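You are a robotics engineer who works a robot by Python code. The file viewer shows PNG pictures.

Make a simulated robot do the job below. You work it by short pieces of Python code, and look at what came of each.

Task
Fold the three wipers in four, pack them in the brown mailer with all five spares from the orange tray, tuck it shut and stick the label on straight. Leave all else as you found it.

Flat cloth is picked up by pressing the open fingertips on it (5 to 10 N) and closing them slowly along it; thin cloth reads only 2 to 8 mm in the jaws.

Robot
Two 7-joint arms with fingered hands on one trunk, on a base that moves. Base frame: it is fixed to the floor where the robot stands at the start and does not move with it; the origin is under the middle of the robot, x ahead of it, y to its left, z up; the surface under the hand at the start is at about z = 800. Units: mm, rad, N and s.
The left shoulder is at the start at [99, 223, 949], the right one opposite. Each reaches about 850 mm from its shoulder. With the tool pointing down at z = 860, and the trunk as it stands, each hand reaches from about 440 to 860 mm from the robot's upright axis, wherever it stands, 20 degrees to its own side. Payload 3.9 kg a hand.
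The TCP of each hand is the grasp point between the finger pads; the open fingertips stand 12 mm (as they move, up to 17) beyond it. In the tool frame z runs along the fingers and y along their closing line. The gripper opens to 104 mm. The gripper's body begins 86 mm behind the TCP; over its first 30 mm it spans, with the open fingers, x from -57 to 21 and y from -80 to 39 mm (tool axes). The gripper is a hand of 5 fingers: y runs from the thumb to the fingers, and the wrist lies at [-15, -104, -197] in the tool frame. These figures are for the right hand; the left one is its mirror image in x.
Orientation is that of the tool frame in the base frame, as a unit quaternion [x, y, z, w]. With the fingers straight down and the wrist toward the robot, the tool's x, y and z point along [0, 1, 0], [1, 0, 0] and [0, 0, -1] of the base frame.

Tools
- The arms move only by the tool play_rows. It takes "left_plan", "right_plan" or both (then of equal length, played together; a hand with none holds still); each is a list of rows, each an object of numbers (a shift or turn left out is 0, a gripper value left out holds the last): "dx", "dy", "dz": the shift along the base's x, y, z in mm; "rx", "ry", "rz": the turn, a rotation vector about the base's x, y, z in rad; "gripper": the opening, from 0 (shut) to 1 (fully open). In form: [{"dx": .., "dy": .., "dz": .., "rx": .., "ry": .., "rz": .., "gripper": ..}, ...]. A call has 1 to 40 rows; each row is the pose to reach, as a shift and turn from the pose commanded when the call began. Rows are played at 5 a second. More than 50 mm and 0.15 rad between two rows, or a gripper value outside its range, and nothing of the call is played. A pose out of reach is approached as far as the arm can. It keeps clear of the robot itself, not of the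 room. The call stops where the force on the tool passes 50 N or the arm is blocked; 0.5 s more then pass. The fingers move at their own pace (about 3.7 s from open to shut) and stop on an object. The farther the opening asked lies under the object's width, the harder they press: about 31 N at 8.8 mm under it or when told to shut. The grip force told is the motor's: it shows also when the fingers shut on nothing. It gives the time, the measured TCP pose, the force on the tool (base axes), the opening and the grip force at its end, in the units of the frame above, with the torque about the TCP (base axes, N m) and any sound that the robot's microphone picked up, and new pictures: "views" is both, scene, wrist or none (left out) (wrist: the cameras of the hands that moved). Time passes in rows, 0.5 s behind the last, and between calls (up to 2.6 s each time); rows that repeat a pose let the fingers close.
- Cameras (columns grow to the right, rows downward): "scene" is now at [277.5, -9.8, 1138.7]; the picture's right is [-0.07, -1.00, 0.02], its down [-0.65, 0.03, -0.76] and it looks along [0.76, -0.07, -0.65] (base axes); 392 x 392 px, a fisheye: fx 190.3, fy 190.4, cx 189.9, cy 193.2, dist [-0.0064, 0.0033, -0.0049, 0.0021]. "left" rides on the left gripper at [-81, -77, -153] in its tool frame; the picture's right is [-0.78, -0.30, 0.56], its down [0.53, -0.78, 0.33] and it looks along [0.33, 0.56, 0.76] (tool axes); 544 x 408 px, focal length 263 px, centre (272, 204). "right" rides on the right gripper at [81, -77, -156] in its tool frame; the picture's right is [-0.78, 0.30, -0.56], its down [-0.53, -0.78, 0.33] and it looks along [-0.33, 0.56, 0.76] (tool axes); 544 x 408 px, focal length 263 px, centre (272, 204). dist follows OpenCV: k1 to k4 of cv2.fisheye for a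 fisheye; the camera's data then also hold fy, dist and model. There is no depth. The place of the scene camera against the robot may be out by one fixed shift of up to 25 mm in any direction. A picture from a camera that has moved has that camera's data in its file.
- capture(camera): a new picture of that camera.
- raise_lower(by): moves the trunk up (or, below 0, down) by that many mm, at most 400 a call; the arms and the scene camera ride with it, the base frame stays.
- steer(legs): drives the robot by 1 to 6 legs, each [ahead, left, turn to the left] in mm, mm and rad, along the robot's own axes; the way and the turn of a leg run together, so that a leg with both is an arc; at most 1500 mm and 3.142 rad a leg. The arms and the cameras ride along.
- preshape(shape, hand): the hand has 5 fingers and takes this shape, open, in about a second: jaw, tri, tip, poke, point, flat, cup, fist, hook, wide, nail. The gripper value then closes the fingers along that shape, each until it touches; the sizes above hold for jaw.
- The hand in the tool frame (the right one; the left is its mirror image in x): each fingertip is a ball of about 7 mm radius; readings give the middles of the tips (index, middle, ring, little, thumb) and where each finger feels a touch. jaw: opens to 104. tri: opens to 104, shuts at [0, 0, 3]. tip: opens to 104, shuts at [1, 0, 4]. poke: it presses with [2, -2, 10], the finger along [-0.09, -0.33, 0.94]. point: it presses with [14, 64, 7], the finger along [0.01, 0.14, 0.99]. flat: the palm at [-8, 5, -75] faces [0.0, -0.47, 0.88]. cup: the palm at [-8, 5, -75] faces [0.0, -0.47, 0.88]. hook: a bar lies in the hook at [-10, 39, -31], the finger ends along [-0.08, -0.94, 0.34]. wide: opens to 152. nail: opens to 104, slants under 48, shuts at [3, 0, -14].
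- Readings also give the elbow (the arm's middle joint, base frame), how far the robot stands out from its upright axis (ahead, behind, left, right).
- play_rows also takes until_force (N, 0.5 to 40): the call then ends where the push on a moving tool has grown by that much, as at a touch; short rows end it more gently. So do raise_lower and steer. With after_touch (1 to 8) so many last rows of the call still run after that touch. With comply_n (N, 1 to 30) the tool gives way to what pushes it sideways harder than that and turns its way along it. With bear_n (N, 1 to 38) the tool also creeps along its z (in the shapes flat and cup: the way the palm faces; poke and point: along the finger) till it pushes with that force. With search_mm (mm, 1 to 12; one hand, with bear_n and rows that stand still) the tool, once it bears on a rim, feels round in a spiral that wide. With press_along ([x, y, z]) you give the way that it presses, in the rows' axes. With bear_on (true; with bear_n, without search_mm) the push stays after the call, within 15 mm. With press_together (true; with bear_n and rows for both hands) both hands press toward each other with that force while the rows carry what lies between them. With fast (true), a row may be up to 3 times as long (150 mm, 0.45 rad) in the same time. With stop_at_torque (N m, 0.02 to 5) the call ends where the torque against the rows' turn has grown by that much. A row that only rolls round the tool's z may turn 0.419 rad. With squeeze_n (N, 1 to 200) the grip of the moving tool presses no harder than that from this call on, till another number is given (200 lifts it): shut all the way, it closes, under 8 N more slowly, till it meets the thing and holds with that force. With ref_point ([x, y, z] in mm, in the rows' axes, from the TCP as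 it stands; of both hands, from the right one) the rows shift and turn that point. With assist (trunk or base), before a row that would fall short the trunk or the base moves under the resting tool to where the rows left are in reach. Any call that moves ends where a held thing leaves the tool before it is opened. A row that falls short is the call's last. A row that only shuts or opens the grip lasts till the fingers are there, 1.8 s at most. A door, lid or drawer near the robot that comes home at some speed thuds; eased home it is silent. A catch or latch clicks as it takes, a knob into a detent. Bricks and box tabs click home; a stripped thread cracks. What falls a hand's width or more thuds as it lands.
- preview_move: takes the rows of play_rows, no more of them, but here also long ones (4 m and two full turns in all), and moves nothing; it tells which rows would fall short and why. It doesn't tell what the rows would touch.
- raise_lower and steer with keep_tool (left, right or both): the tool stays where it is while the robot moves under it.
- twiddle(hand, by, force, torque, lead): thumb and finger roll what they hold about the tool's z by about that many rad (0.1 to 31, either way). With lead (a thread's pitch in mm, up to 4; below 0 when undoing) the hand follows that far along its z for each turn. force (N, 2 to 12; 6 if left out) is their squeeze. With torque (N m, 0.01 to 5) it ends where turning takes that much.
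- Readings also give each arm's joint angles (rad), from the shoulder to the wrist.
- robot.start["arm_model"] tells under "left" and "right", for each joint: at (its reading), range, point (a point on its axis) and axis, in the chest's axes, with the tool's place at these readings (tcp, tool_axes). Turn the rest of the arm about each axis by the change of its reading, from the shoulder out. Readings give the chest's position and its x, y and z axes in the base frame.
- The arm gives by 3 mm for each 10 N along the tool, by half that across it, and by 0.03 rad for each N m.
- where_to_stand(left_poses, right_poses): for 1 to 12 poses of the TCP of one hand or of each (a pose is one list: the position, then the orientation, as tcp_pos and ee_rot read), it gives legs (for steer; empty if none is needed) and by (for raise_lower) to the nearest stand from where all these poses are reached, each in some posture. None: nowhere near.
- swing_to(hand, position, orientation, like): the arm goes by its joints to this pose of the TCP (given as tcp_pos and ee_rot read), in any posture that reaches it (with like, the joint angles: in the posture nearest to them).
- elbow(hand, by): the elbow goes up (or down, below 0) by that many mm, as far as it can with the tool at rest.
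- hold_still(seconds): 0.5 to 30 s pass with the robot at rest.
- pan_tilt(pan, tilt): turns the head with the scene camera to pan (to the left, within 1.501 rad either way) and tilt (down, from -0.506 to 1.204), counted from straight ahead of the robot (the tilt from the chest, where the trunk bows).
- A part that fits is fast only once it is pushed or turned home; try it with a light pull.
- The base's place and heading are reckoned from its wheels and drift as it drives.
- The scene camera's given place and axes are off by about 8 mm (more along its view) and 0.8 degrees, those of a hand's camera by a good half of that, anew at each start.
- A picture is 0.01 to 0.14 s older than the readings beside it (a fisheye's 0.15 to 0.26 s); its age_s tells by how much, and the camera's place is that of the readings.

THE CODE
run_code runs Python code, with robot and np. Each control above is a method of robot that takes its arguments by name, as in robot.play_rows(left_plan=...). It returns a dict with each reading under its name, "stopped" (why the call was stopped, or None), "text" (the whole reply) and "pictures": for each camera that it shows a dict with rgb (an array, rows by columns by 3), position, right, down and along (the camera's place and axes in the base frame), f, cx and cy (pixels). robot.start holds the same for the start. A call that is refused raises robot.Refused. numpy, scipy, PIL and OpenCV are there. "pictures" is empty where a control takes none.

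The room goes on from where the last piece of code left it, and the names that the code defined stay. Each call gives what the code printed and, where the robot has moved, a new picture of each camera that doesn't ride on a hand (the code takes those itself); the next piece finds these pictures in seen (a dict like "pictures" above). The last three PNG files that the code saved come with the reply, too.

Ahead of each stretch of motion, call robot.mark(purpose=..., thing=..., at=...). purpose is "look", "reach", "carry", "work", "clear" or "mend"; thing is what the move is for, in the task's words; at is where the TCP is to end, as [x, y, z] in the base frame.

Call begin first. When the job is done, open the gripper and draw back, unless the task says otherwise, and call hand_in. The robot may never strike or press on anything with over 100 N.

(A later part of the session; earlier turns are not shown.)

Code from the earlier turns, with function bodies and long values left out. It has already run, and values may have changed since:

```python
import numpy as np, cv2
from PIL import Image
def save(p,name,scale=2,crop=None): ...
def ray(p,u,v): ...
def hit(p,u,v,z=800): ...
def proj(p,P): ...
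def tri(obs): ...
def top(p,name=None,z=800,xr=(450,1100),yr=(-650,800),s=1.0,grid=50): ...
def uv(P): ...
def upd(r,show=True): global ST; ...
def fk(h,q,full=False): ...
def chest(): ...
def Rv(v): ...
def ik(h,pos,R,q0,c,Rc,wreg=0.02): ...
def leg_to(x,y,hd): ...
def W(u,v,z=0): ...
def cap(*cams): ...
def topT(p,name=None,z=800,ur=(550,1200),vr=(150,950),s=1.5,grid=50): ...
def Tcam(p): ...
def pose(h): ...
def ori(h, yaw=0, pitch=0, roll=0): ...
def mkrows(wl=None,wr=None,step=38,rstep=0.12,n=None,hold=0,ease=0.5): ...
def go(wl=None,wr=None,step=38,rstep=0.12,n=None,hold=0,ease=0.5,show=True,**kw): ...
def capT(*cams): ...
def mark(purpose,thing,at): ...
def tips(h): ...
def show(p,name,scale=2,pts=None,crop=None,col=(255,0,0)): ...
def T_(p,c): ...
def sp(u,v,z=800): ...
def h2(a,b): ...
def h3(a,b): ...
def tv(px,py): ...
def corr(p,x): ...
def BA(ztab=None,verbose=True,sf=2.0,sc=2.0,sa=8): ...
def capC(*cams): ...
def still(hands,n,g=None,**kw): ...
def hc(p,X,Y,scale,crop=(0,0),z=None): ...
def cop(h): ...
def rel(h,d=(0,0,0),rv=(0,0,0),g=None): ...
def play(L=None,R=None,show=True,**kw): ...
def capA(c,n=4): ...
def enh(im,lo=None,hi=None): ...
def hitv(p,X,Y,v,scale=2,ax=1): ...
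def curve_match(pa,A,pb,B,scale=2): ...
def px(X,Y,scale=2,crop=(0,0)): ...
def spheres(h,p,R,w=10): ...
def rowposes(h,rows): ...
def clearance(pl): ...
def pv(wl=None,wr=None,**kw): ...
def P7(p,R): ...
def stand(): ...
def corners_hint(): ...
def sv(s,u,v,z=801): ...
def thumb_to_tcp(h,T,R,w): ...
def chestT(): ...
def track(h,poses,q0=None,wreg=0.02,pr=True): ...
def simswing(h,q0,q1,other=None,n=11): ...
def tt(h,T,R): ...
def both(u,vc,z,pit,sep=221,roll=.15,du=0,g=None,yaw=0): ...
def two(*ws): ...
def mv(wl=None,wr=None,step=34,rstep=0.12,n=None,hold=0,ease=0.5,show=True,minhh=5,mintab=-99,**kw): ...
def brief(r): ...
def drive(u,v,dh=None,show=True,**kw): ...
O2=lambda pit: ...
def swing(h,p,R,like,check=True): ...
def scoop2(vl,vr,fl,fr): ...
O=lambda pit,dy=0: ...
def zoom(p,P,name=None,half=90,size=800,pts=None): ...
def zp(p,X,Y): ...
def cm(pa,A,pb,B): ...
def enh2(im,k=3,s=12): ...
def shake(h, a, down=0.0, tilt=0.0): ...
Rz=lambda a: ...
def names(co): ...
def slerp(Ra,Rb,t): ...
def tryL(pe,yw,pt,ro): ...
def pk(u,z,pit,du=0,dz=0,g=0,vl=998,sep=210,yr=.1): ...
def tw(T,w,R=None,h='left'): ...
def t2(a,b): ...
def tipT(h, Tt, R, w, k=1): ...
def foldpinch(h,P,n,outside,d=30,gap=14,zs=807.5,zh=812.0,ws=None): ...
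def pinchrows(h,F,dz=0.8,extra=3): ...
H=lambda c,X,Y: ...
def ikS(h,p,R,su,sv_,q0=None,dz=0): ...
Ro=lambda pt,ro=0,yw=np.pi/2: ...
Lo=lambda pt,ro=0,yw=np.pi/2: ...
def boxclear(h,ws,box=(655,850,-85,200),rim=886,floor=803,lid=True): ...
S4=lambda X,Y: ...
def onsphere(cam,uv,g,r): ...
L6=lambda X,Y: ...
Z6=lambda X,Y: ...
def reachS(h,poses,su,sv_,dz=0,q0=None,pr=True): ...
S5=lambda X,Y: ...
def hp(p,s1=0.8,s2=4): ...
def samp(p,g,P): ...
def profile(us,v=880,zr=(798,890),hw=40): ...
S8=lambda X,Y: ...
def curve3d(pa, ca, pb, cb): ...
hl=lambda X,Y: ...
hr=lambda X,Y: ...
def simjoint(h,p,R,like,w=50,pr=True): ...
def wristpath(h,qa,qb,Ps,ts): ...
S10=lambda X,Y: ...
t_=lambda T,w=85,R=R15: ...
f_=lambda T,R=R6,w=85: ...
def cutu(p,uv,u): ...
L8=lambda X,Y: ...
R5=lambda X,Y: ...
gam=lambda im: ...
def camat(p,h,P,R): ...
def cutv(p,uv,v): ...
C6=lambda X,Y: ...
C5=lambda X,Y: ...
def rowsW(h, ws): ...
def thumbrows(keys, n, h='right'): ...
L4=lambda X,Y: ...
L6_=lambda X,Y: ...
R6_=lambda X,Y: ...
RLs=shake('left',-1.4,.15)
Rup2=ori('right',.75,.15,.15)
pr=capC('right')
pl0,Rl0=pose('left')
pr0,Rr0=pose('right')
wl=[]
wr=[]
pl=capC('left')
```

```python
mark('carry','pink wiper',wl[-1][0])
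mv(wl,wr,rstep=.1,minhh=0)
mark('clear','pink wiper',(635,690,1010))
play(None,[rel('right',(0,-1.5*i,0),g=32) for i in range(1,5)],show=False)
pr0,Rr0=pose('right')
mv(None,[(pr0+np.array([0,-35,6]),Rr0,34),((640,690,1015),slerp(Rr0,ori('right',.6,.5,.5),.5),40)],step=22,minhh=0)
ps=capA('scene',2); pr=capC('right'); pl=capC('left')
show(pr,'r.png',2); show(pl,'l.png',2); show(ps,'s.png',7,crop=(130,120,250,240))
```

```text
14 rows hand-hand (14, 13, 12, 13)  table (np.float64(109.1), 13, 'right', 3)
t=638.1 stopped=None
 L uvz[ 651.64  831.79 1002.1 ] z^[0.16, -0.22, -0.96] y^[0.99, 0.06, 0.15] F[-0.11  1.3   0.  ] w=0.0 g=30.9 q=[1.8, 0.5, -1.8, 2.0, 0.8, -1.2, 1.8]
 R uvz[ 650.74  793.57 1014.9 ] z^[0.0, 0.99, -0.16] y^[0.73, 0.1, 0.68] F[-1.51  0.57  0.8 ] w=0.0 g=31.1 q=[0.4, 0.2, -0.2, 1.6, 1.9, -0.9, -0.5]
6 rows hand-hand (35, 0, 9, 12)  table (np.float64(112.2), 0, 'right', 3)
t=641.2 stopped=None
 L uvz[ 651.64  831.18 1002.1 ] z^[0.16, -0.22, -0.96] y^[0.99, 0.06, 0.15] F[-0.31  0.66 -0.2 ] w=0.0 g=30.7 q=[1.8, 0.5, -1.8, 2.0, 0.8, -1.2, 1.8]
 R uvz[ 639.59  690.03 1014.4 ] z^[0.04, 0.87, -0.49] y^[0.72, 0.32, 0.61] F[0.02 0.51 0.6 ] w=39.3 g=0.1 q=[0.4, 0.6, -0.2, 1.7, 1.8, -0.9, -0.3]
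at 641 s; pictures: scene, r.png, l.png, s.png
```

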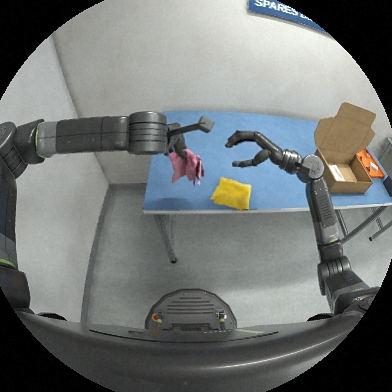

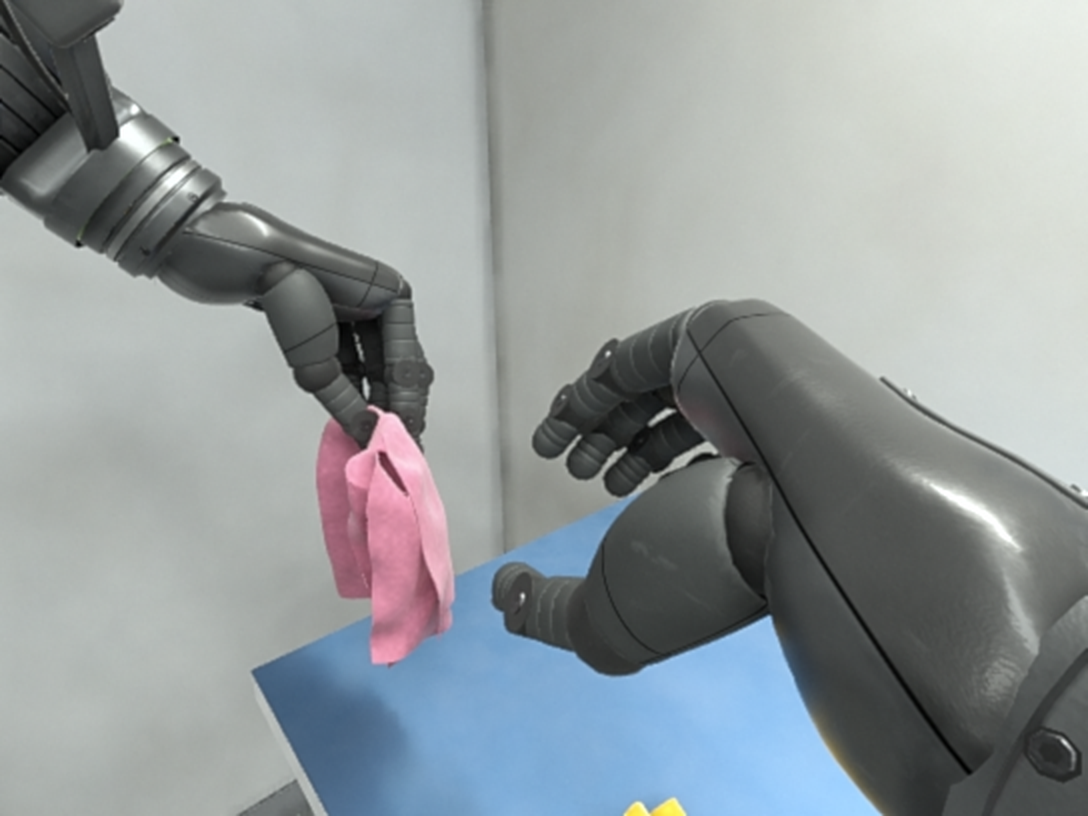

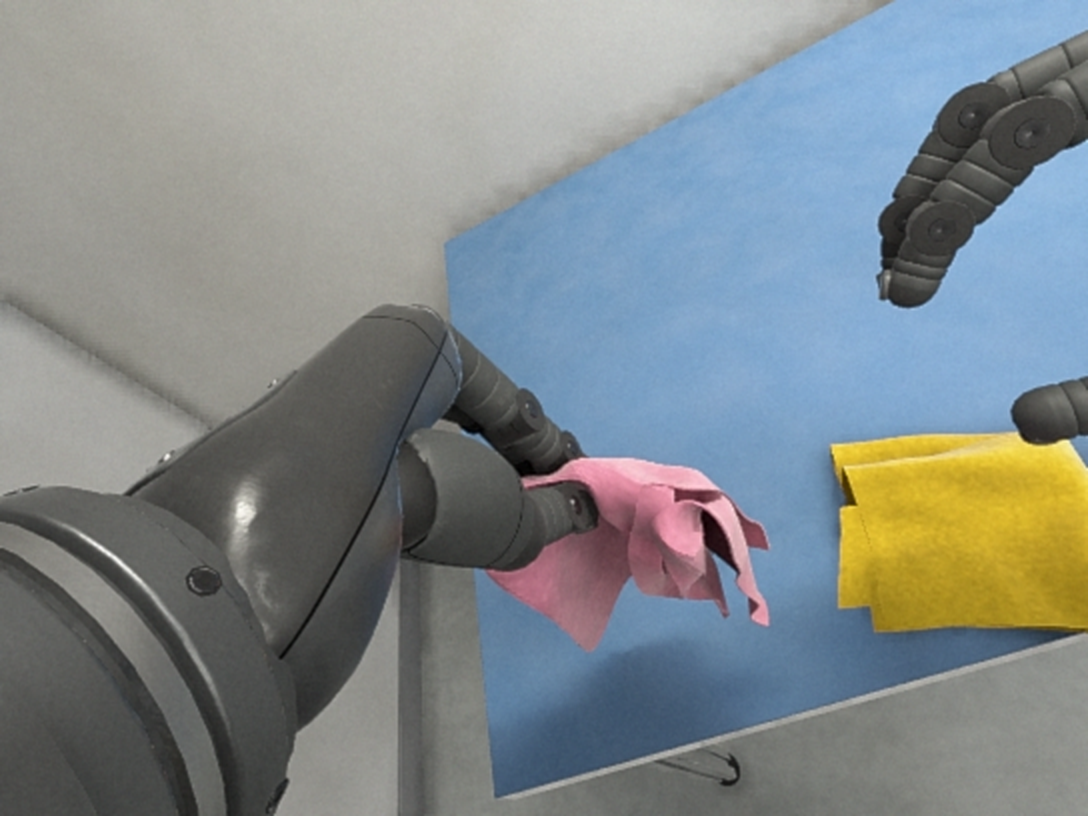

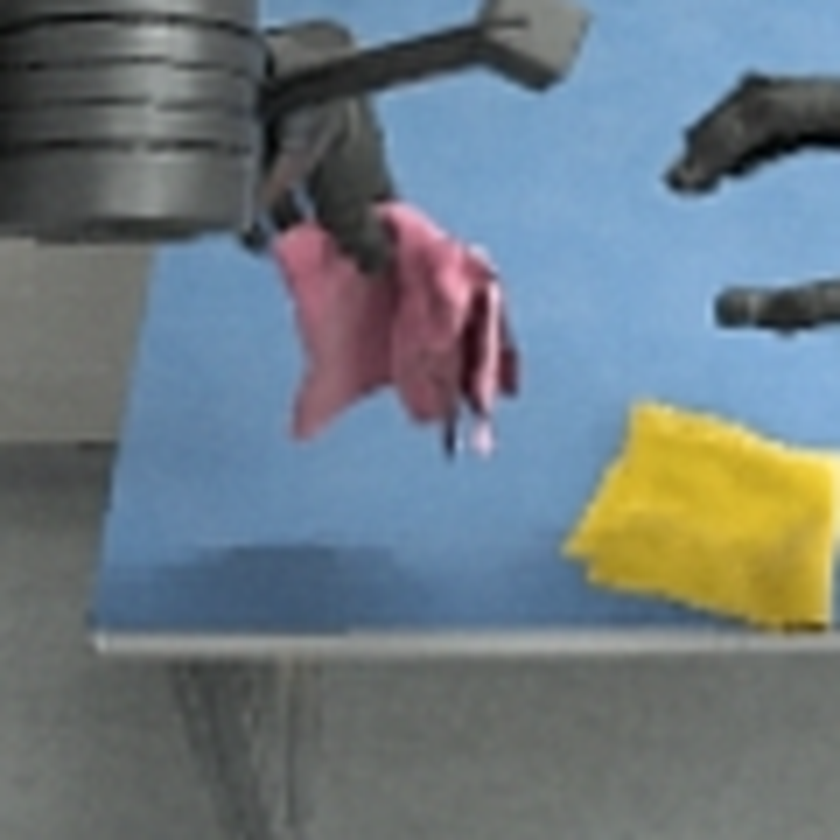

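```python
ps=capA('scene',4); pr=capA('right',4); pl=capA('left',4)
show(pl,'l.png',6,crop=(235,210,400,340)); show(pr,'r.png',7,crop=(140,190,250,345)); show(ps,'s.png',18,crop=(163,143,213,193))
print(tips('left').round())
```

```text
[[ 658.  823.  999.]
 [ 656.  837.  996.]
 [ 651.  858.  995.]
 [ 649.  876. 1004.]
 [ 645.  828.  998.]]
at 641 s; pictures: l.png, r.png, s.png
```

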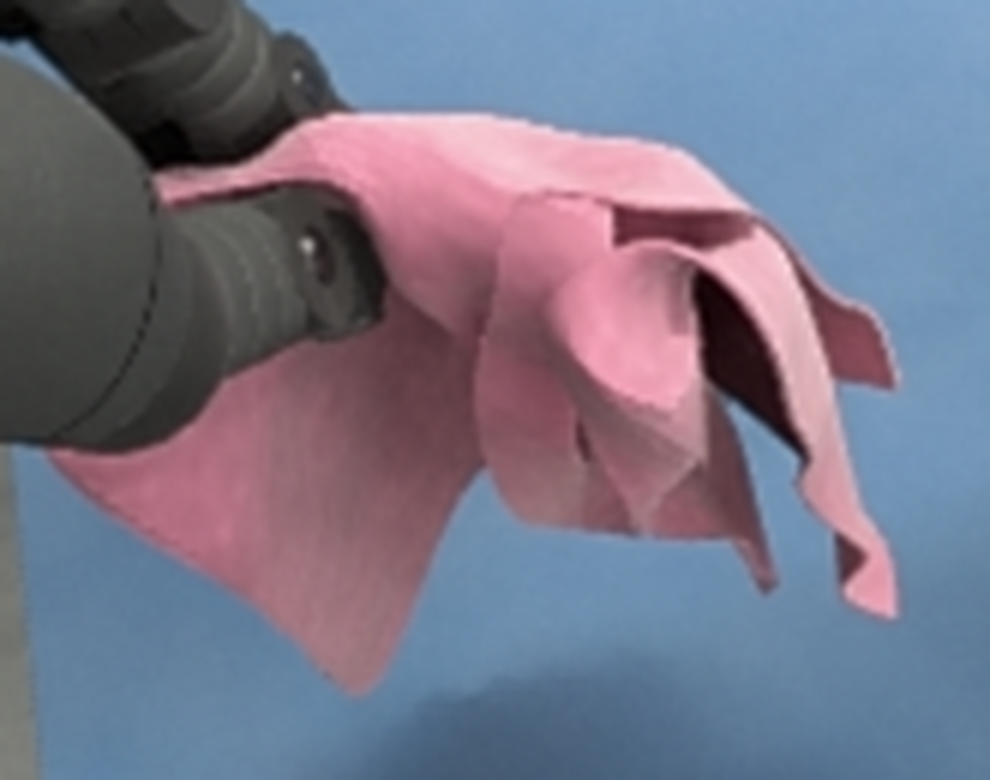

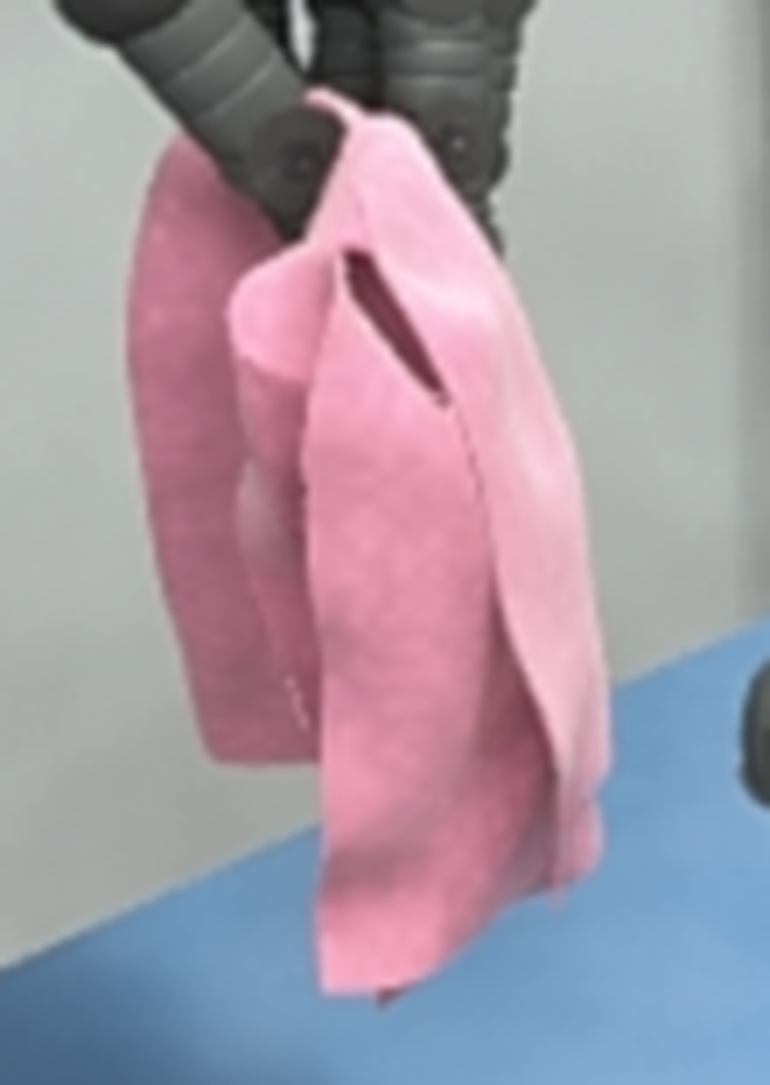

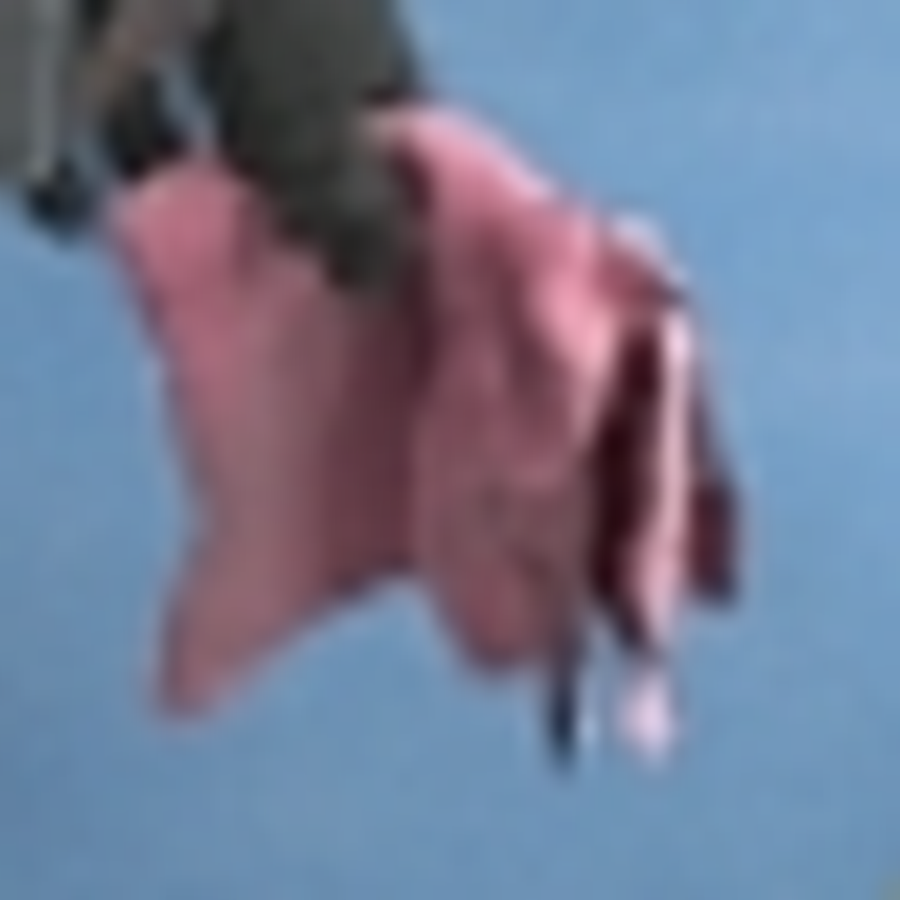

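```python
L6_=lambda X,Y:(pl,235+(X+.5)/6-.5,210+(Y+.5)/6-.5); R7=lambda X,Y:(pr,140+(X+.5)/7-.5,190+(Y+.5)/7-.5); S18=lambda X,Y:(ps,163+(X+.5)/18-.5,143+(Y+.5)/18-.5)
for nm,o in dict(bulb=[L6_(660,405),R7(290,378)],lip=[L6_(550,320),R7(230,305)],c3=[L6_(895,615),R7(322,990),S18(650,760)],c2=[L6_(770,592),R7(385,1005),S18(562,765)],c4=[L6_(897,385),S18(735,600)],s2=[L6_(360,695),R7(210,760),S18(180,718)],outerfold=[L6_(612,205),R7(345,250)],c1=[L6_(525,520),S18(490,665)]).items():
    P,res=tri(o); print(nm,P.round(),np.round(res,1))
print(curve3d(L6_,[(515,215),(495,290),(478,370),(485,450),(520,515)],S18,[(440,200),(430,300),(412,450),(420,560),(480,660)]))
```

```text
bulb [617. 797. 995.] [1.6 1.6]
lip [ 619.  805. 1007.] [4.4 4.4]
c3 [609. 783. 912.] [0.4 0.8 0.8]
c2 [624. 798. 891.] [0.9 0.7 1.2]
c4 [636. 768. 923.] [0.1 0.1]
s2 [626. 866. 902.] [1.8 1.7 2.1]
outerfold [ 629.  793. 1014.] [1.8 1.8]
c1 [634. 819. 915.] [10.4 10.4]
[(array([751.4, 826. , 811.5]), 0.17), (array([686.3, 824.1, 900.9]), 0.1), (array([646. , 822.3, 956.2]), 0.06), (array([628. , 822. , 971.1]), 0.05), (array([621.7, 821.6, 962.6]), 0.04)]
at 641 s; pictures: none, as the robot has not moved
```

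```python
RRs=shake('right',1.4,.15)
wr=[((622,735,980),slerp(pose('right')[1],RRs,.8),68),((626,775,970),RRs,68),((636,826,968),RRs,68)]
track('right',wr)
mark('mend','pink wiper',wr[-1][0])
mv(None,wr,step=20,minhh=0)
pr=capC('right'); pl=capC('left'); print(tips('right').round())
show(pl,'l.png',5,crop=(225,190,425,370)); show(pr,'r.png',5,crop=(170,160,360,370))
```

```text
0 [0.2, 0.51, -0.26, 1.96, 1.29, -0.57, 0.66] e=0,0.00 elbow [233. 436. 898.]
1 [0.23, 0.46, -0.39, 1.98, 0.91, -0.53, 1.13] e=0,0.00 elbow [241. 453. 890.]
2 [0.32, 0.38, -0.53, 1.92, 0.67, -0.5, 1.32] e=0,0.00 elbow [268. 479. 888.]
12 rows hand-hand (18, 11, 12, 12)  table (np.float64(120.6), 11, 'right', 15)
t=644.2 stopped=None
 L uvz[ 651.54  831.78 1002.2 ] z^[0.16, -0.22, -0.96] y^[0.99, 0.06, 0.15] F[-0.32  0.76 -0.2 ] w=0.0 g=31.1 q=[1.8, 0.5, -1.8, 2.0, 0.8, -1.2, 1.8]
 R uvz[635.62 826.81 968.2 ] z^[0.17, 0.97, -0.15] y^[0.99, -0.17, 0.01] F[-1.06  0.94  0.4 ] w=66.5 g=0.2 q=[0.2, 0.2, -0.4, 1.9, 0.8, -0.6, 1.0]
[[676. 825. 974.]
 [676. 823. 958.]
 [675. 816. 941.]
 [673. 802. 929.]
 [595. 836. 967.]]
at 644 s; pictures: scene, l.png, r.png
```

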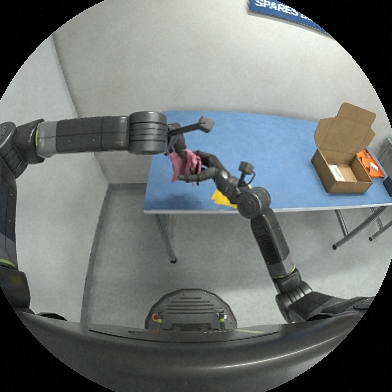

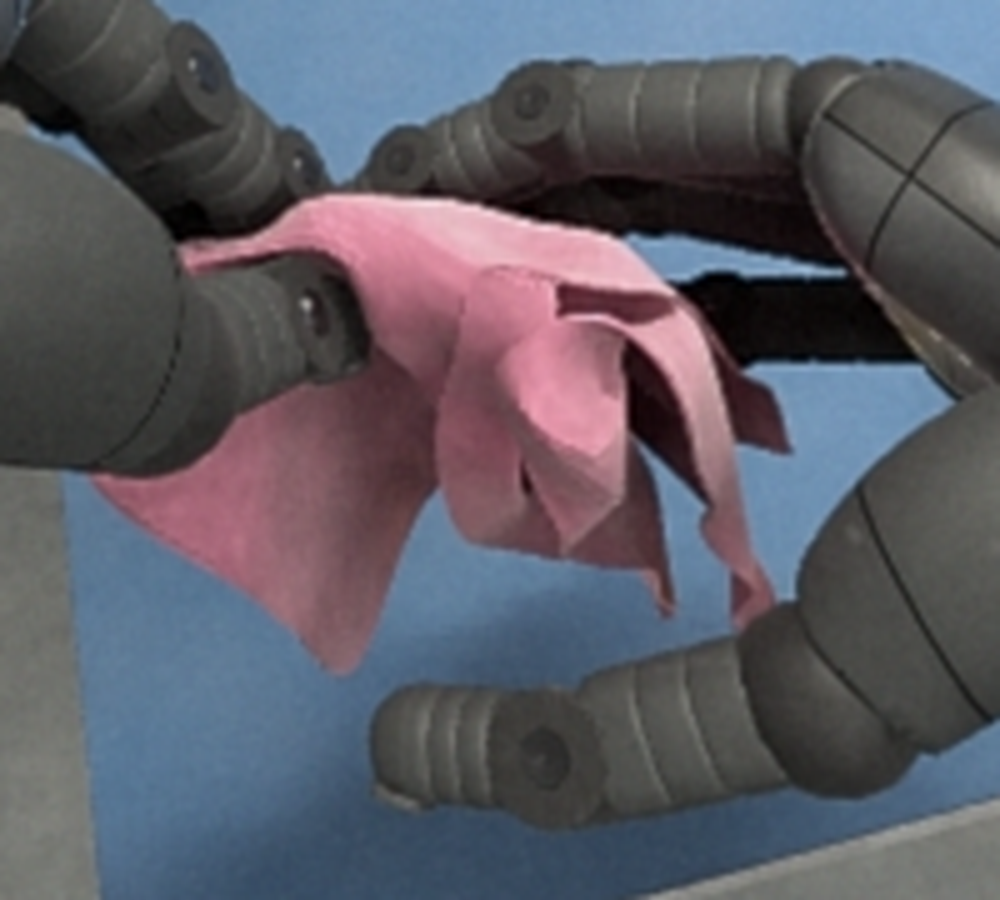

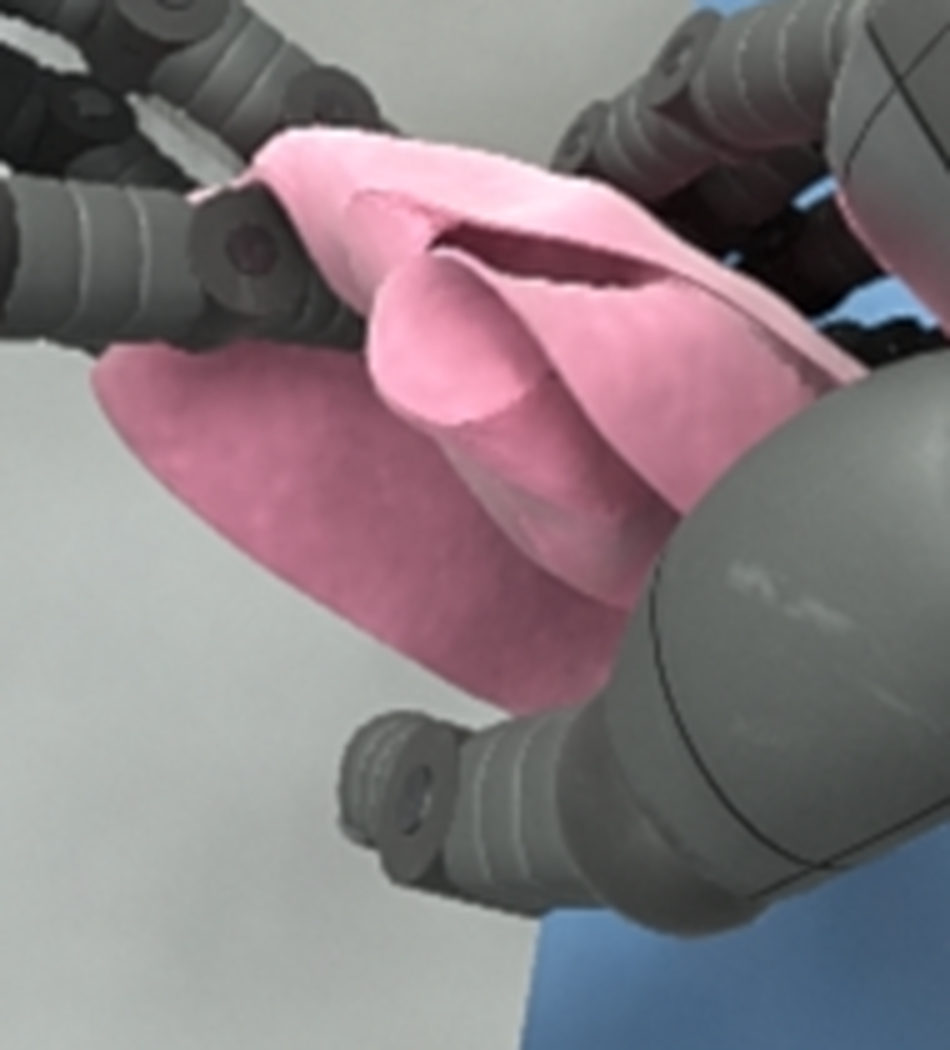

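```python
p0,R0_=pose('right'); Rb=shake('right',1.2,.15)
ws=[(p0+(np.array([651,829,969])-p0)*t,slerp(R0_,Rb,t),66+(8-66)*t) for t in np.linspace(0,1,10)[1:]]
play(None,rowsW('right',ws+[ws[-1]]))
pl0_=capC('left'); print(tips('right').round())
mv(None,[((648,812,972),Rb,8),((643,797,982),Rb,8),((637,780,992),Rb,8),((630,762,998),Rb,8)],step=9,minhh=-5)
pr=capC('right'); pl=capC('left')
show(pl0_,'l0.png',5,crop=(225,190,425,370)); show(pl,'l.png',5,crop=(225,190,425,370)); show(pr,'r.png',5,crop=(150,160,340,370))
```

```text
t=646.6 stopped=None
 L uvz[ 651.51  831.97 1001.9 ] z^[0.16, -0.22, -0.96] y^[0.99, 0.06, 0.15] F[-0.16  0.38 -0.9 ] w=0.0 g=31.0 q=[1.8, 0.5, -1.8, 2.0, 0.8, -1.2, 1.8]
 R uvz[651.14 828.57 969.5 ] z^[0.36, 0.92, -0.15] y^[0.93, -0.36, -0.0] F[-1.08  1.04  1.1 ] w=9.5 g=16.4 q=[0.2, 0.2, -0.4, 2.0, 0.3, -0.6, 1.4]
[[661. 830. 975.]
 [661. 827. 959.]
 [656. 822. 942.]
 [653. 808. 929.]
 [647. 830. 971.]]
10 rows hand-hand (11, 1, 12, 12)  table (np.float64(122.3), 0, 'right', 15)
t=649.4 stopped=None
 L uvz[ 651.39  831.45 1002.4 ] z^[0.16, -0.21, -0.96] y^[0.99, 0.06, 0.15] F[-0.59 -0.09  0.5 ] w=0.0 g=31.7 q=[1.8, 0.5, -1.8, 2.0, 0.8, -1.2, 1.8]
 R uvz[630.19 761.75 998.1 ] z^[0.36, 0.92, -0.15] y^[0.93, -0.36, -0.0] F[-0.88  1.68 -0.1 ] w=3.2 g=0.5 q=[0.2, 0.4, -0.3, 2.1, 0.4, -0.6, 1.5]
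at 649 s; pictures: scene, l0.png, l.png, r.png
```

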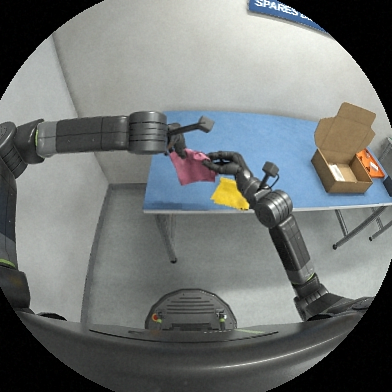

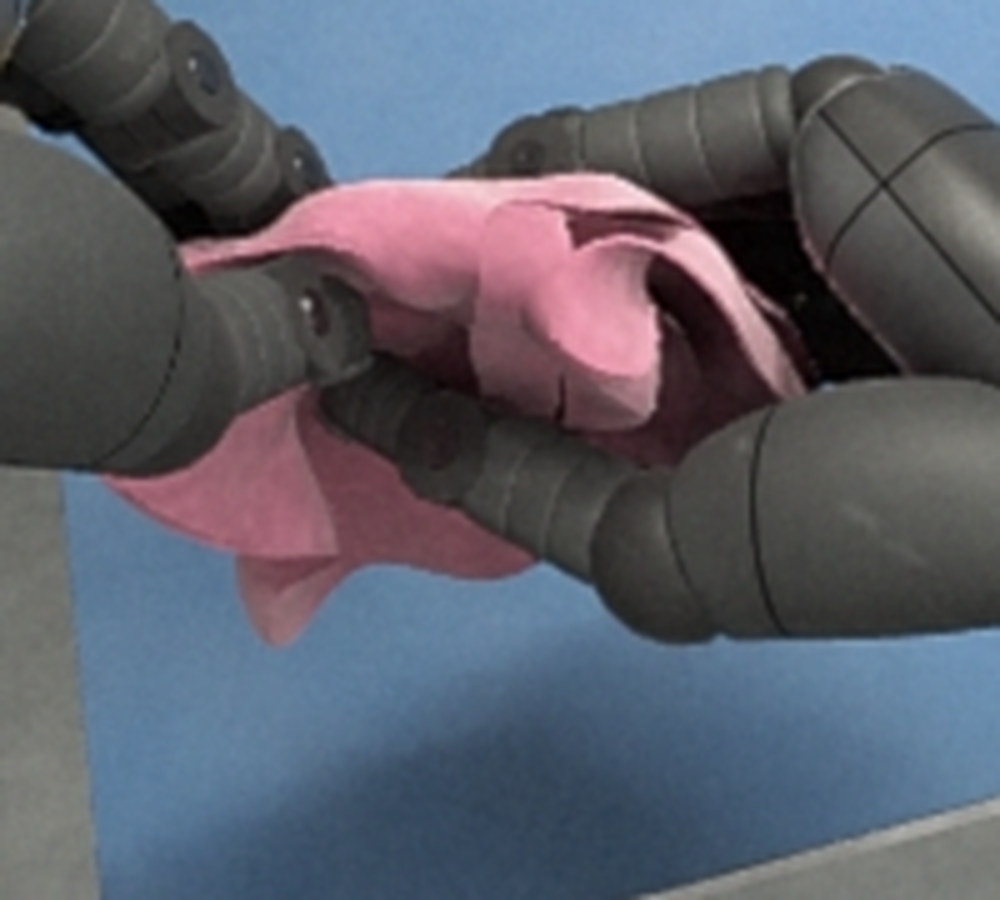

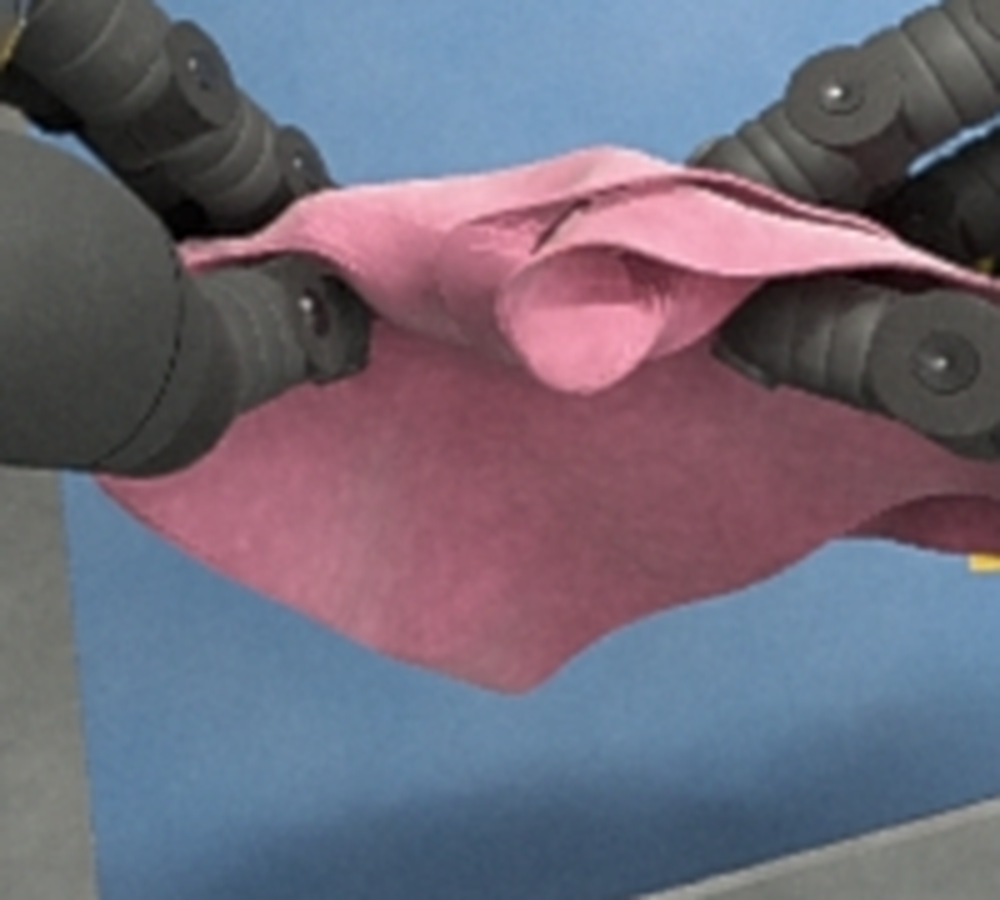

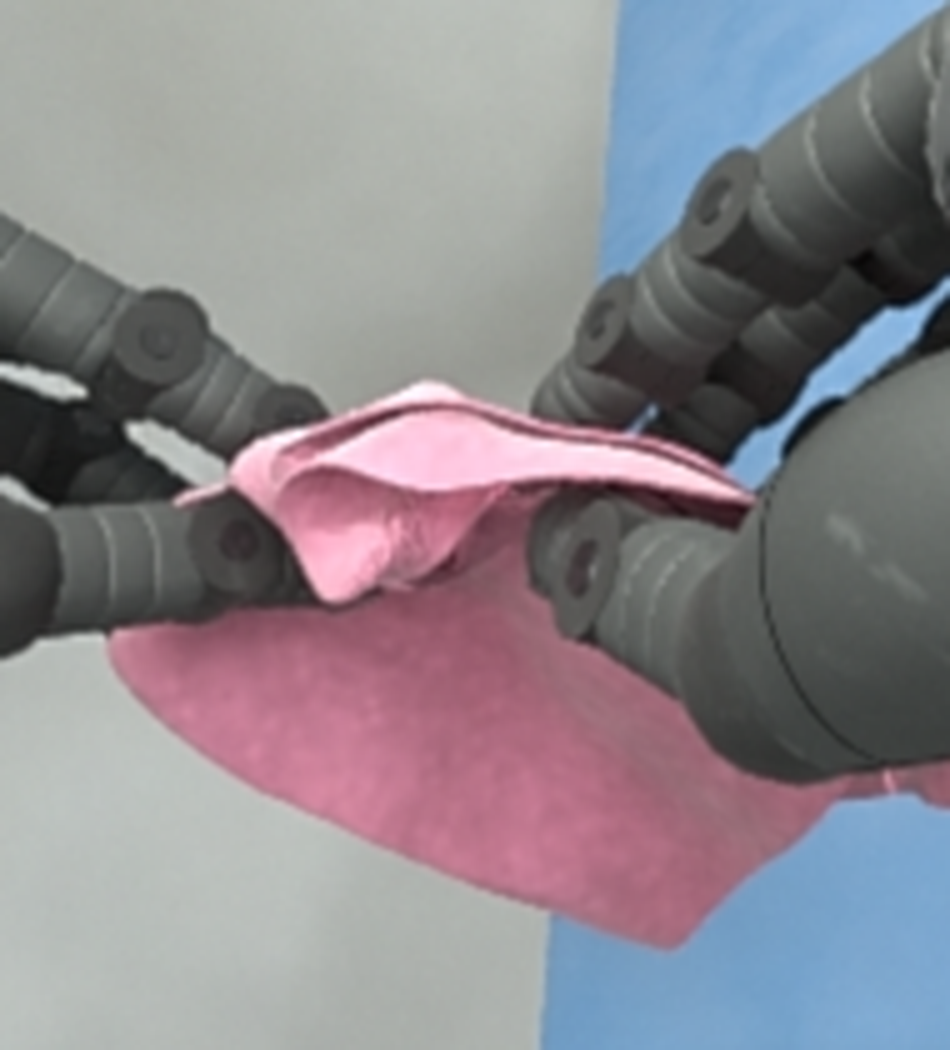

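```python
ps=capA('scene',4); pr=capA('right',3); pl=capA('left',3)
show(pl,'l.png',3.3,crop=(225,150,544,408)); show(pr,'r.png',3.3,crop=(140,150,440,408)); show(ps,'s.png',14,crop=(163,135,233,195)); print(tips('right').round())
```

```text
[[ 638.  764. 1003.]
 [ 638.  761.  988.]
 [ 630.  757.  970.]
 [ 627.  743.  958.]
 [ 622.  766.  998.]]
at 649 s; pictures: l.png, r.png, s.png
```

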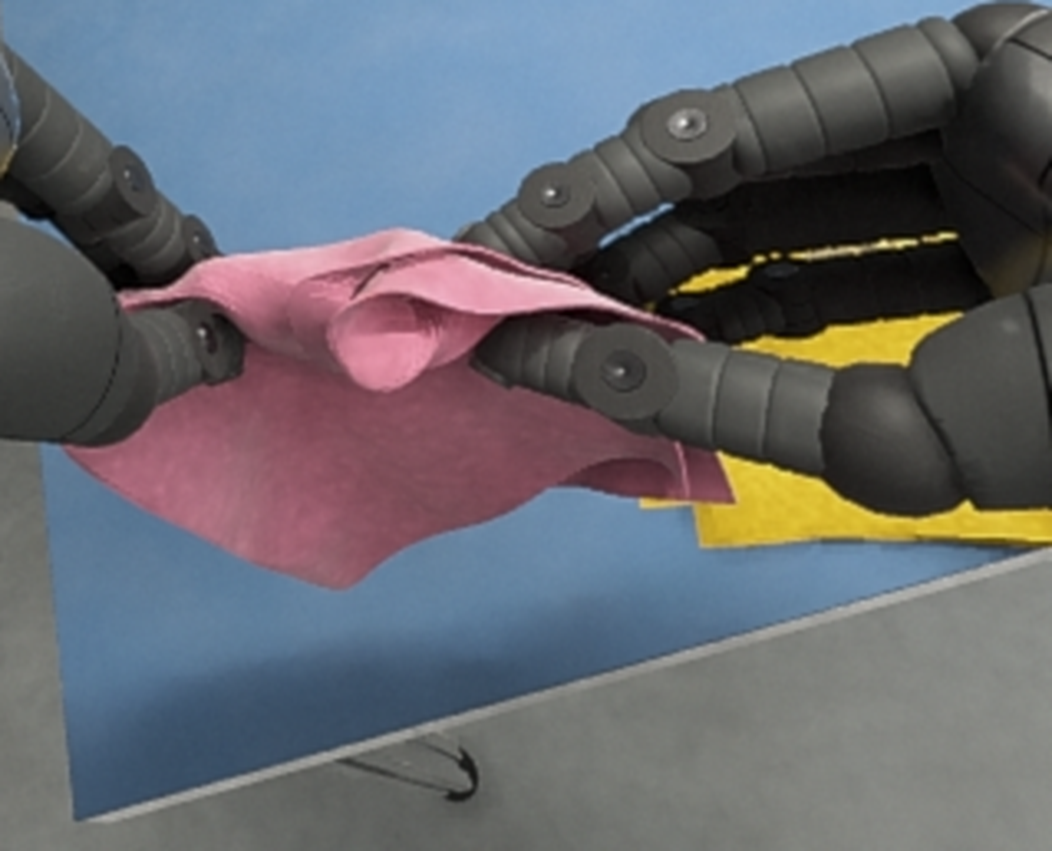

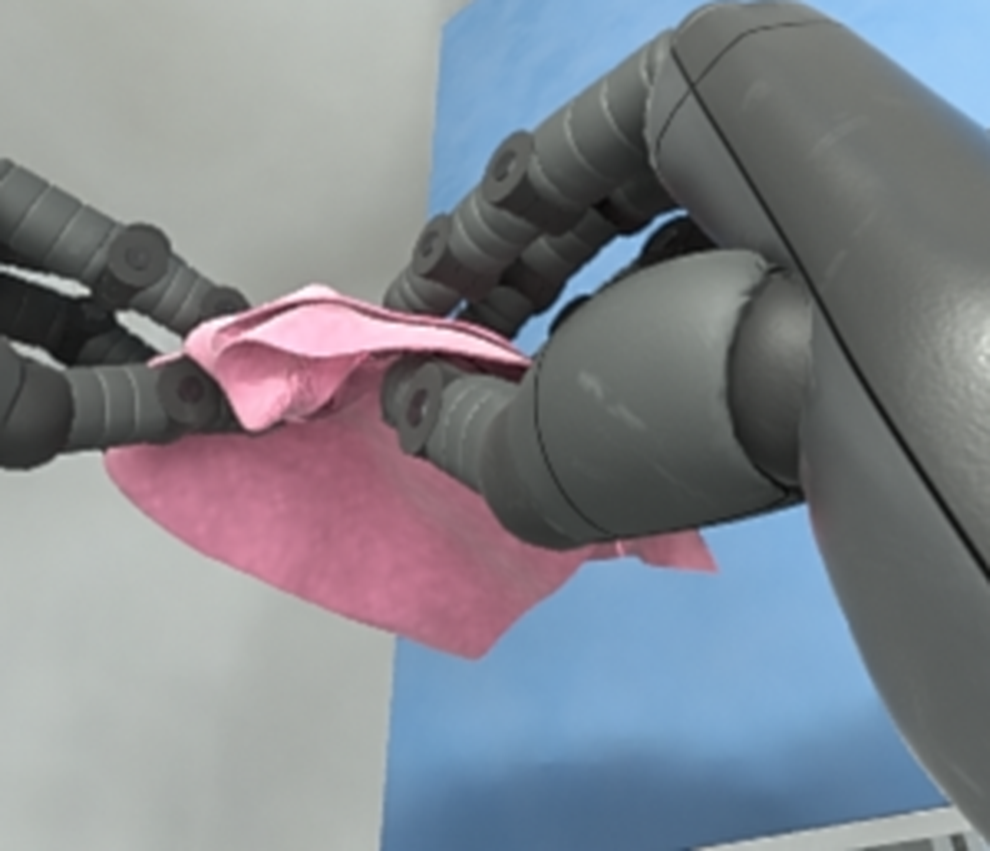

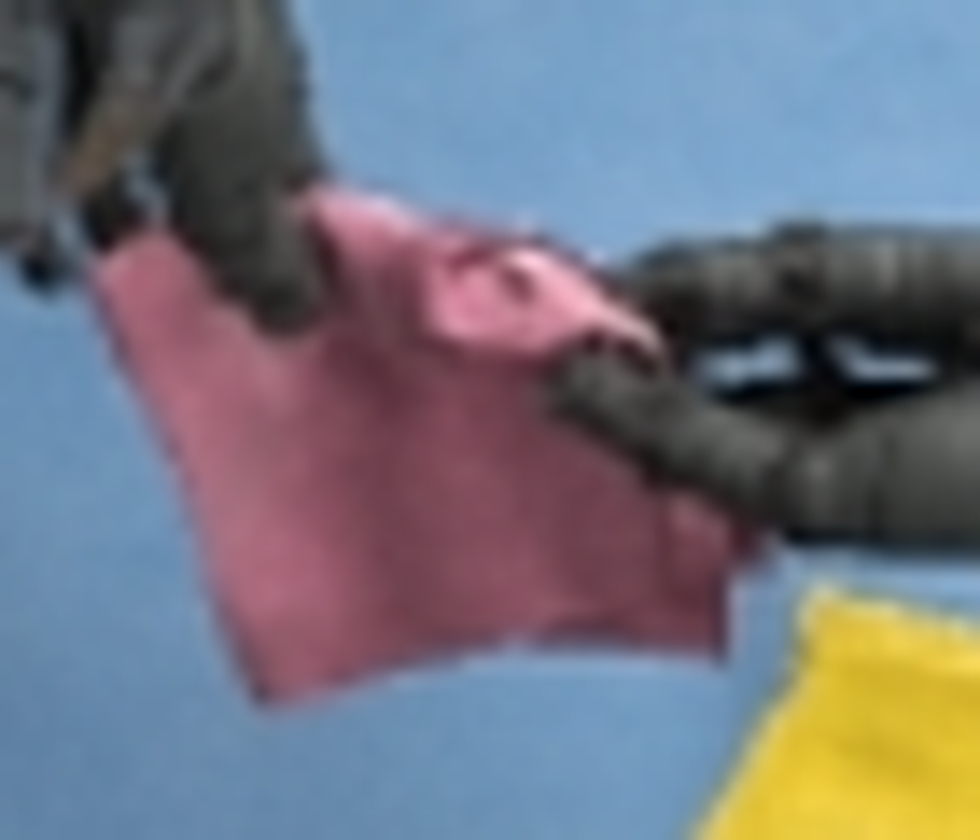

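```python
mv(None,[((629,756,1001),Rb,26),((624,748,1010),shake('right',1.25,.1),40)],n=4,minhh=0)
ps=capA('scene',3); pr=capA('right',2); pl=capA('left',2)
show(pl,'l.png',5,crop=(225,190,425,370)); show(pr,'r.png',5,crop=(140,170,330,380)); show(ps,'s.png',14,crop=(163,135,233,195))
```

```text
4 rows hand-hand (52, 0, 16, 16)  table (np.float64(152.3), 0, 'right', 15)
t=651.4 stopped=None
 L uvz[ 651.51  831.37 1002.2 ] z^[0.16, -0.21, -0.96] y^[0.99, 0.06, 0.15] F[-0.37  0.45  0.1 ] w=0.0 g=30.6 q=[1.8, 0.5, -1.8, 2.0, 0.8, -1.2, 1.8]
 R uvz[ 624.11  748.42 1009.9 ] z^[0.31, 0.94, -0.1] y^[0.95, -0.32, -0.0] F[-1.09  1.14  0.2 ] w=37.6 g=0.0 q=[0.2, 0.5, -0.3, 2.1, 0.6, -0.6, 1.5]
at 652 s; pictures: scene, l.png, r.png, s.png
```

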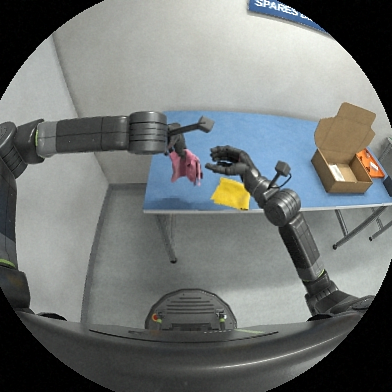

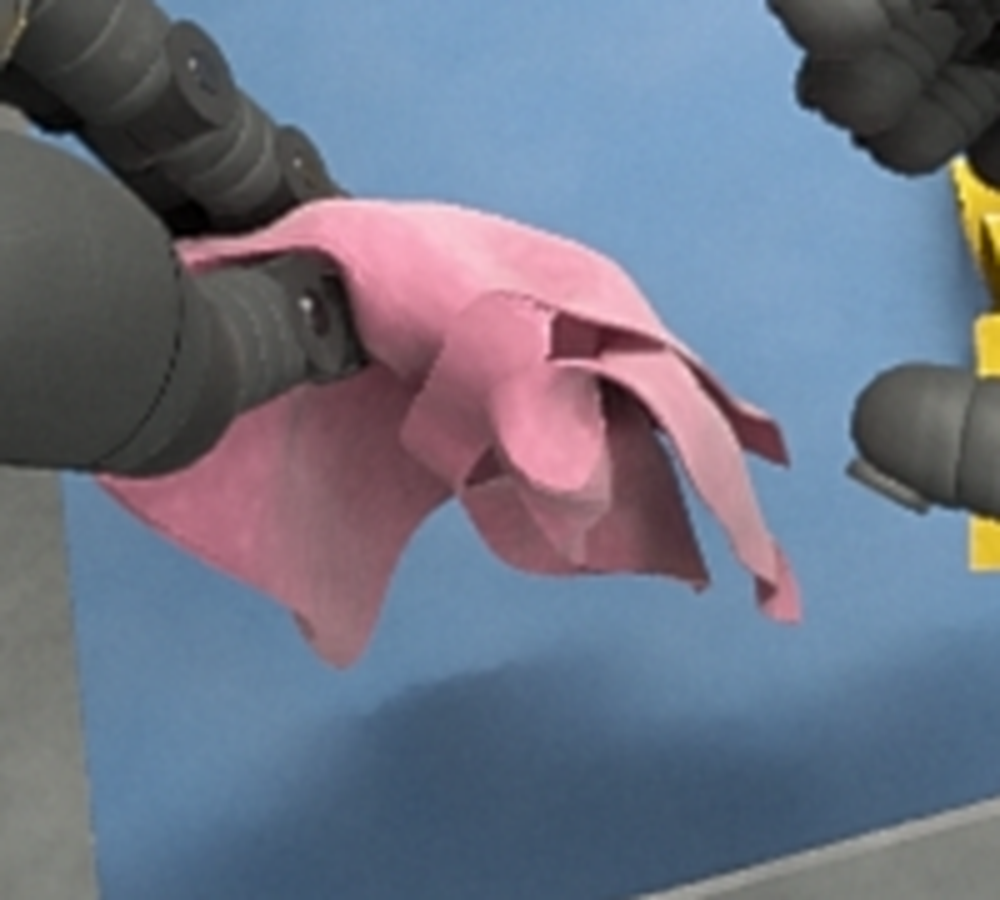

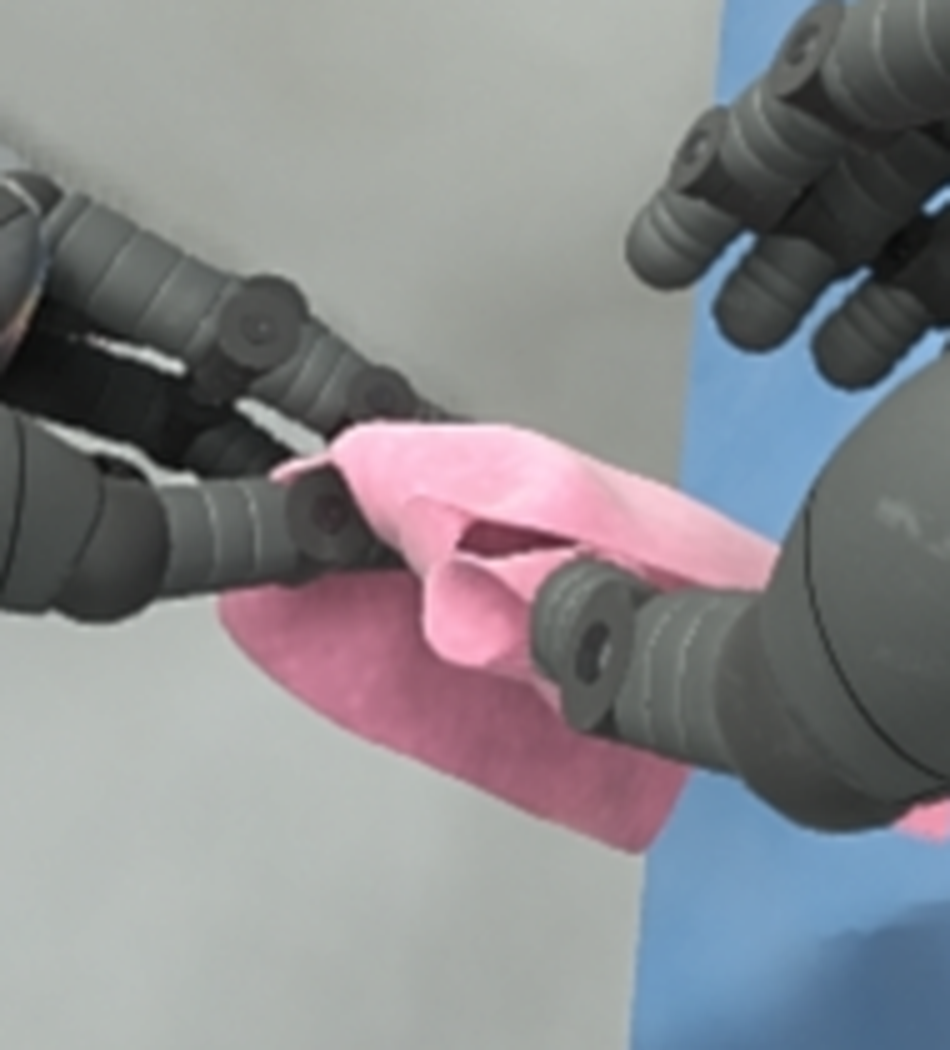

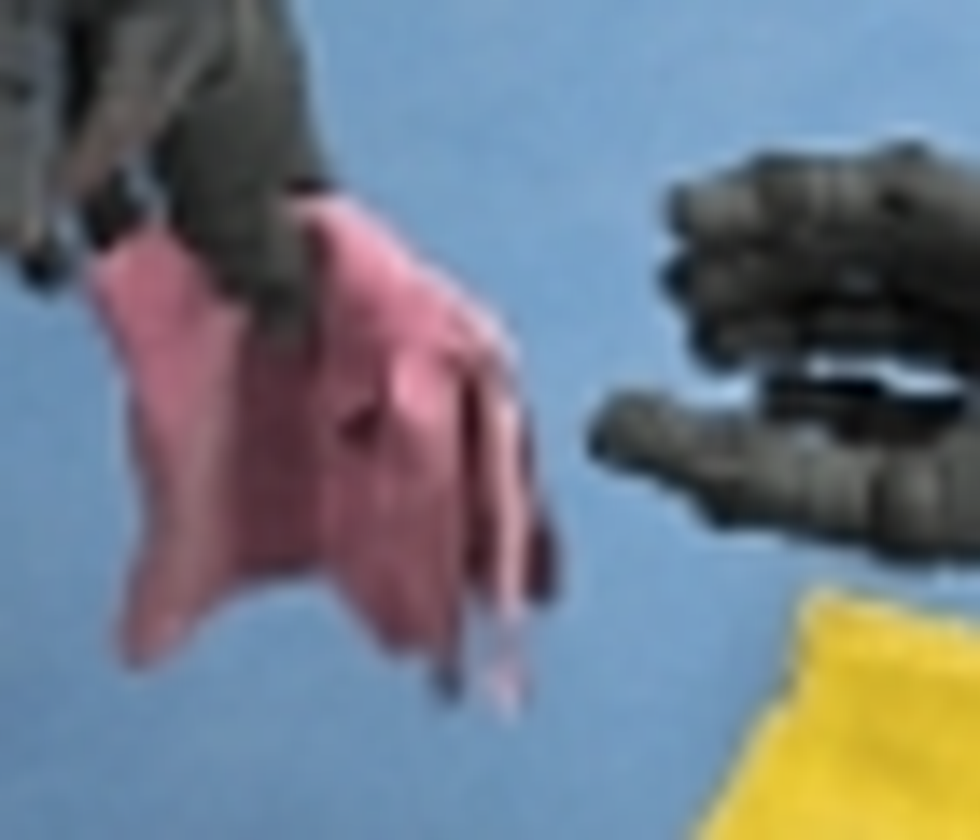

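```python
L5=lambda X,Y:(pl,225+(X+.5)/5-.5,190+(Y+.5)/5-.5); R5=lambda X,Y:(pr,140+(X+.5)/5-.5,170+(Y+.5)/5-.5); S14=lambda X,Y:(ps,163+(X+.5)/14-.5,135+(Y+.5)/14-.5)
for nm,o in dict(outhem=[L5(497,290),R5(412,498)],gap=[L5(551,358),R5(457,552)],bulb=[L5(570,490),R5(470,665)],ridge=[L5(335,198),R5(350,425)],back=[L5(615,265),R5(570,455)],side=[L5(402,438),S14(330,400)]).items():
    P,res=tri(o); print(nm,P.round(),np.round(res,1))
```

```text
outhem [ 630.  801. 1016.] [0.1 0.1]
gap [ 623.  799. 1007.] [0.2 0.2]
bulb [610. 803. 997.] [0.1 0.1]
ridge [ 649.  817. 1023.] [0.1 0.1]
back [640. 785. 997.] [1.9 1.9]
side [627. 822. 989.] [2.5 2.5]
at 652 s; pictures: none, as the robot has not moved
```

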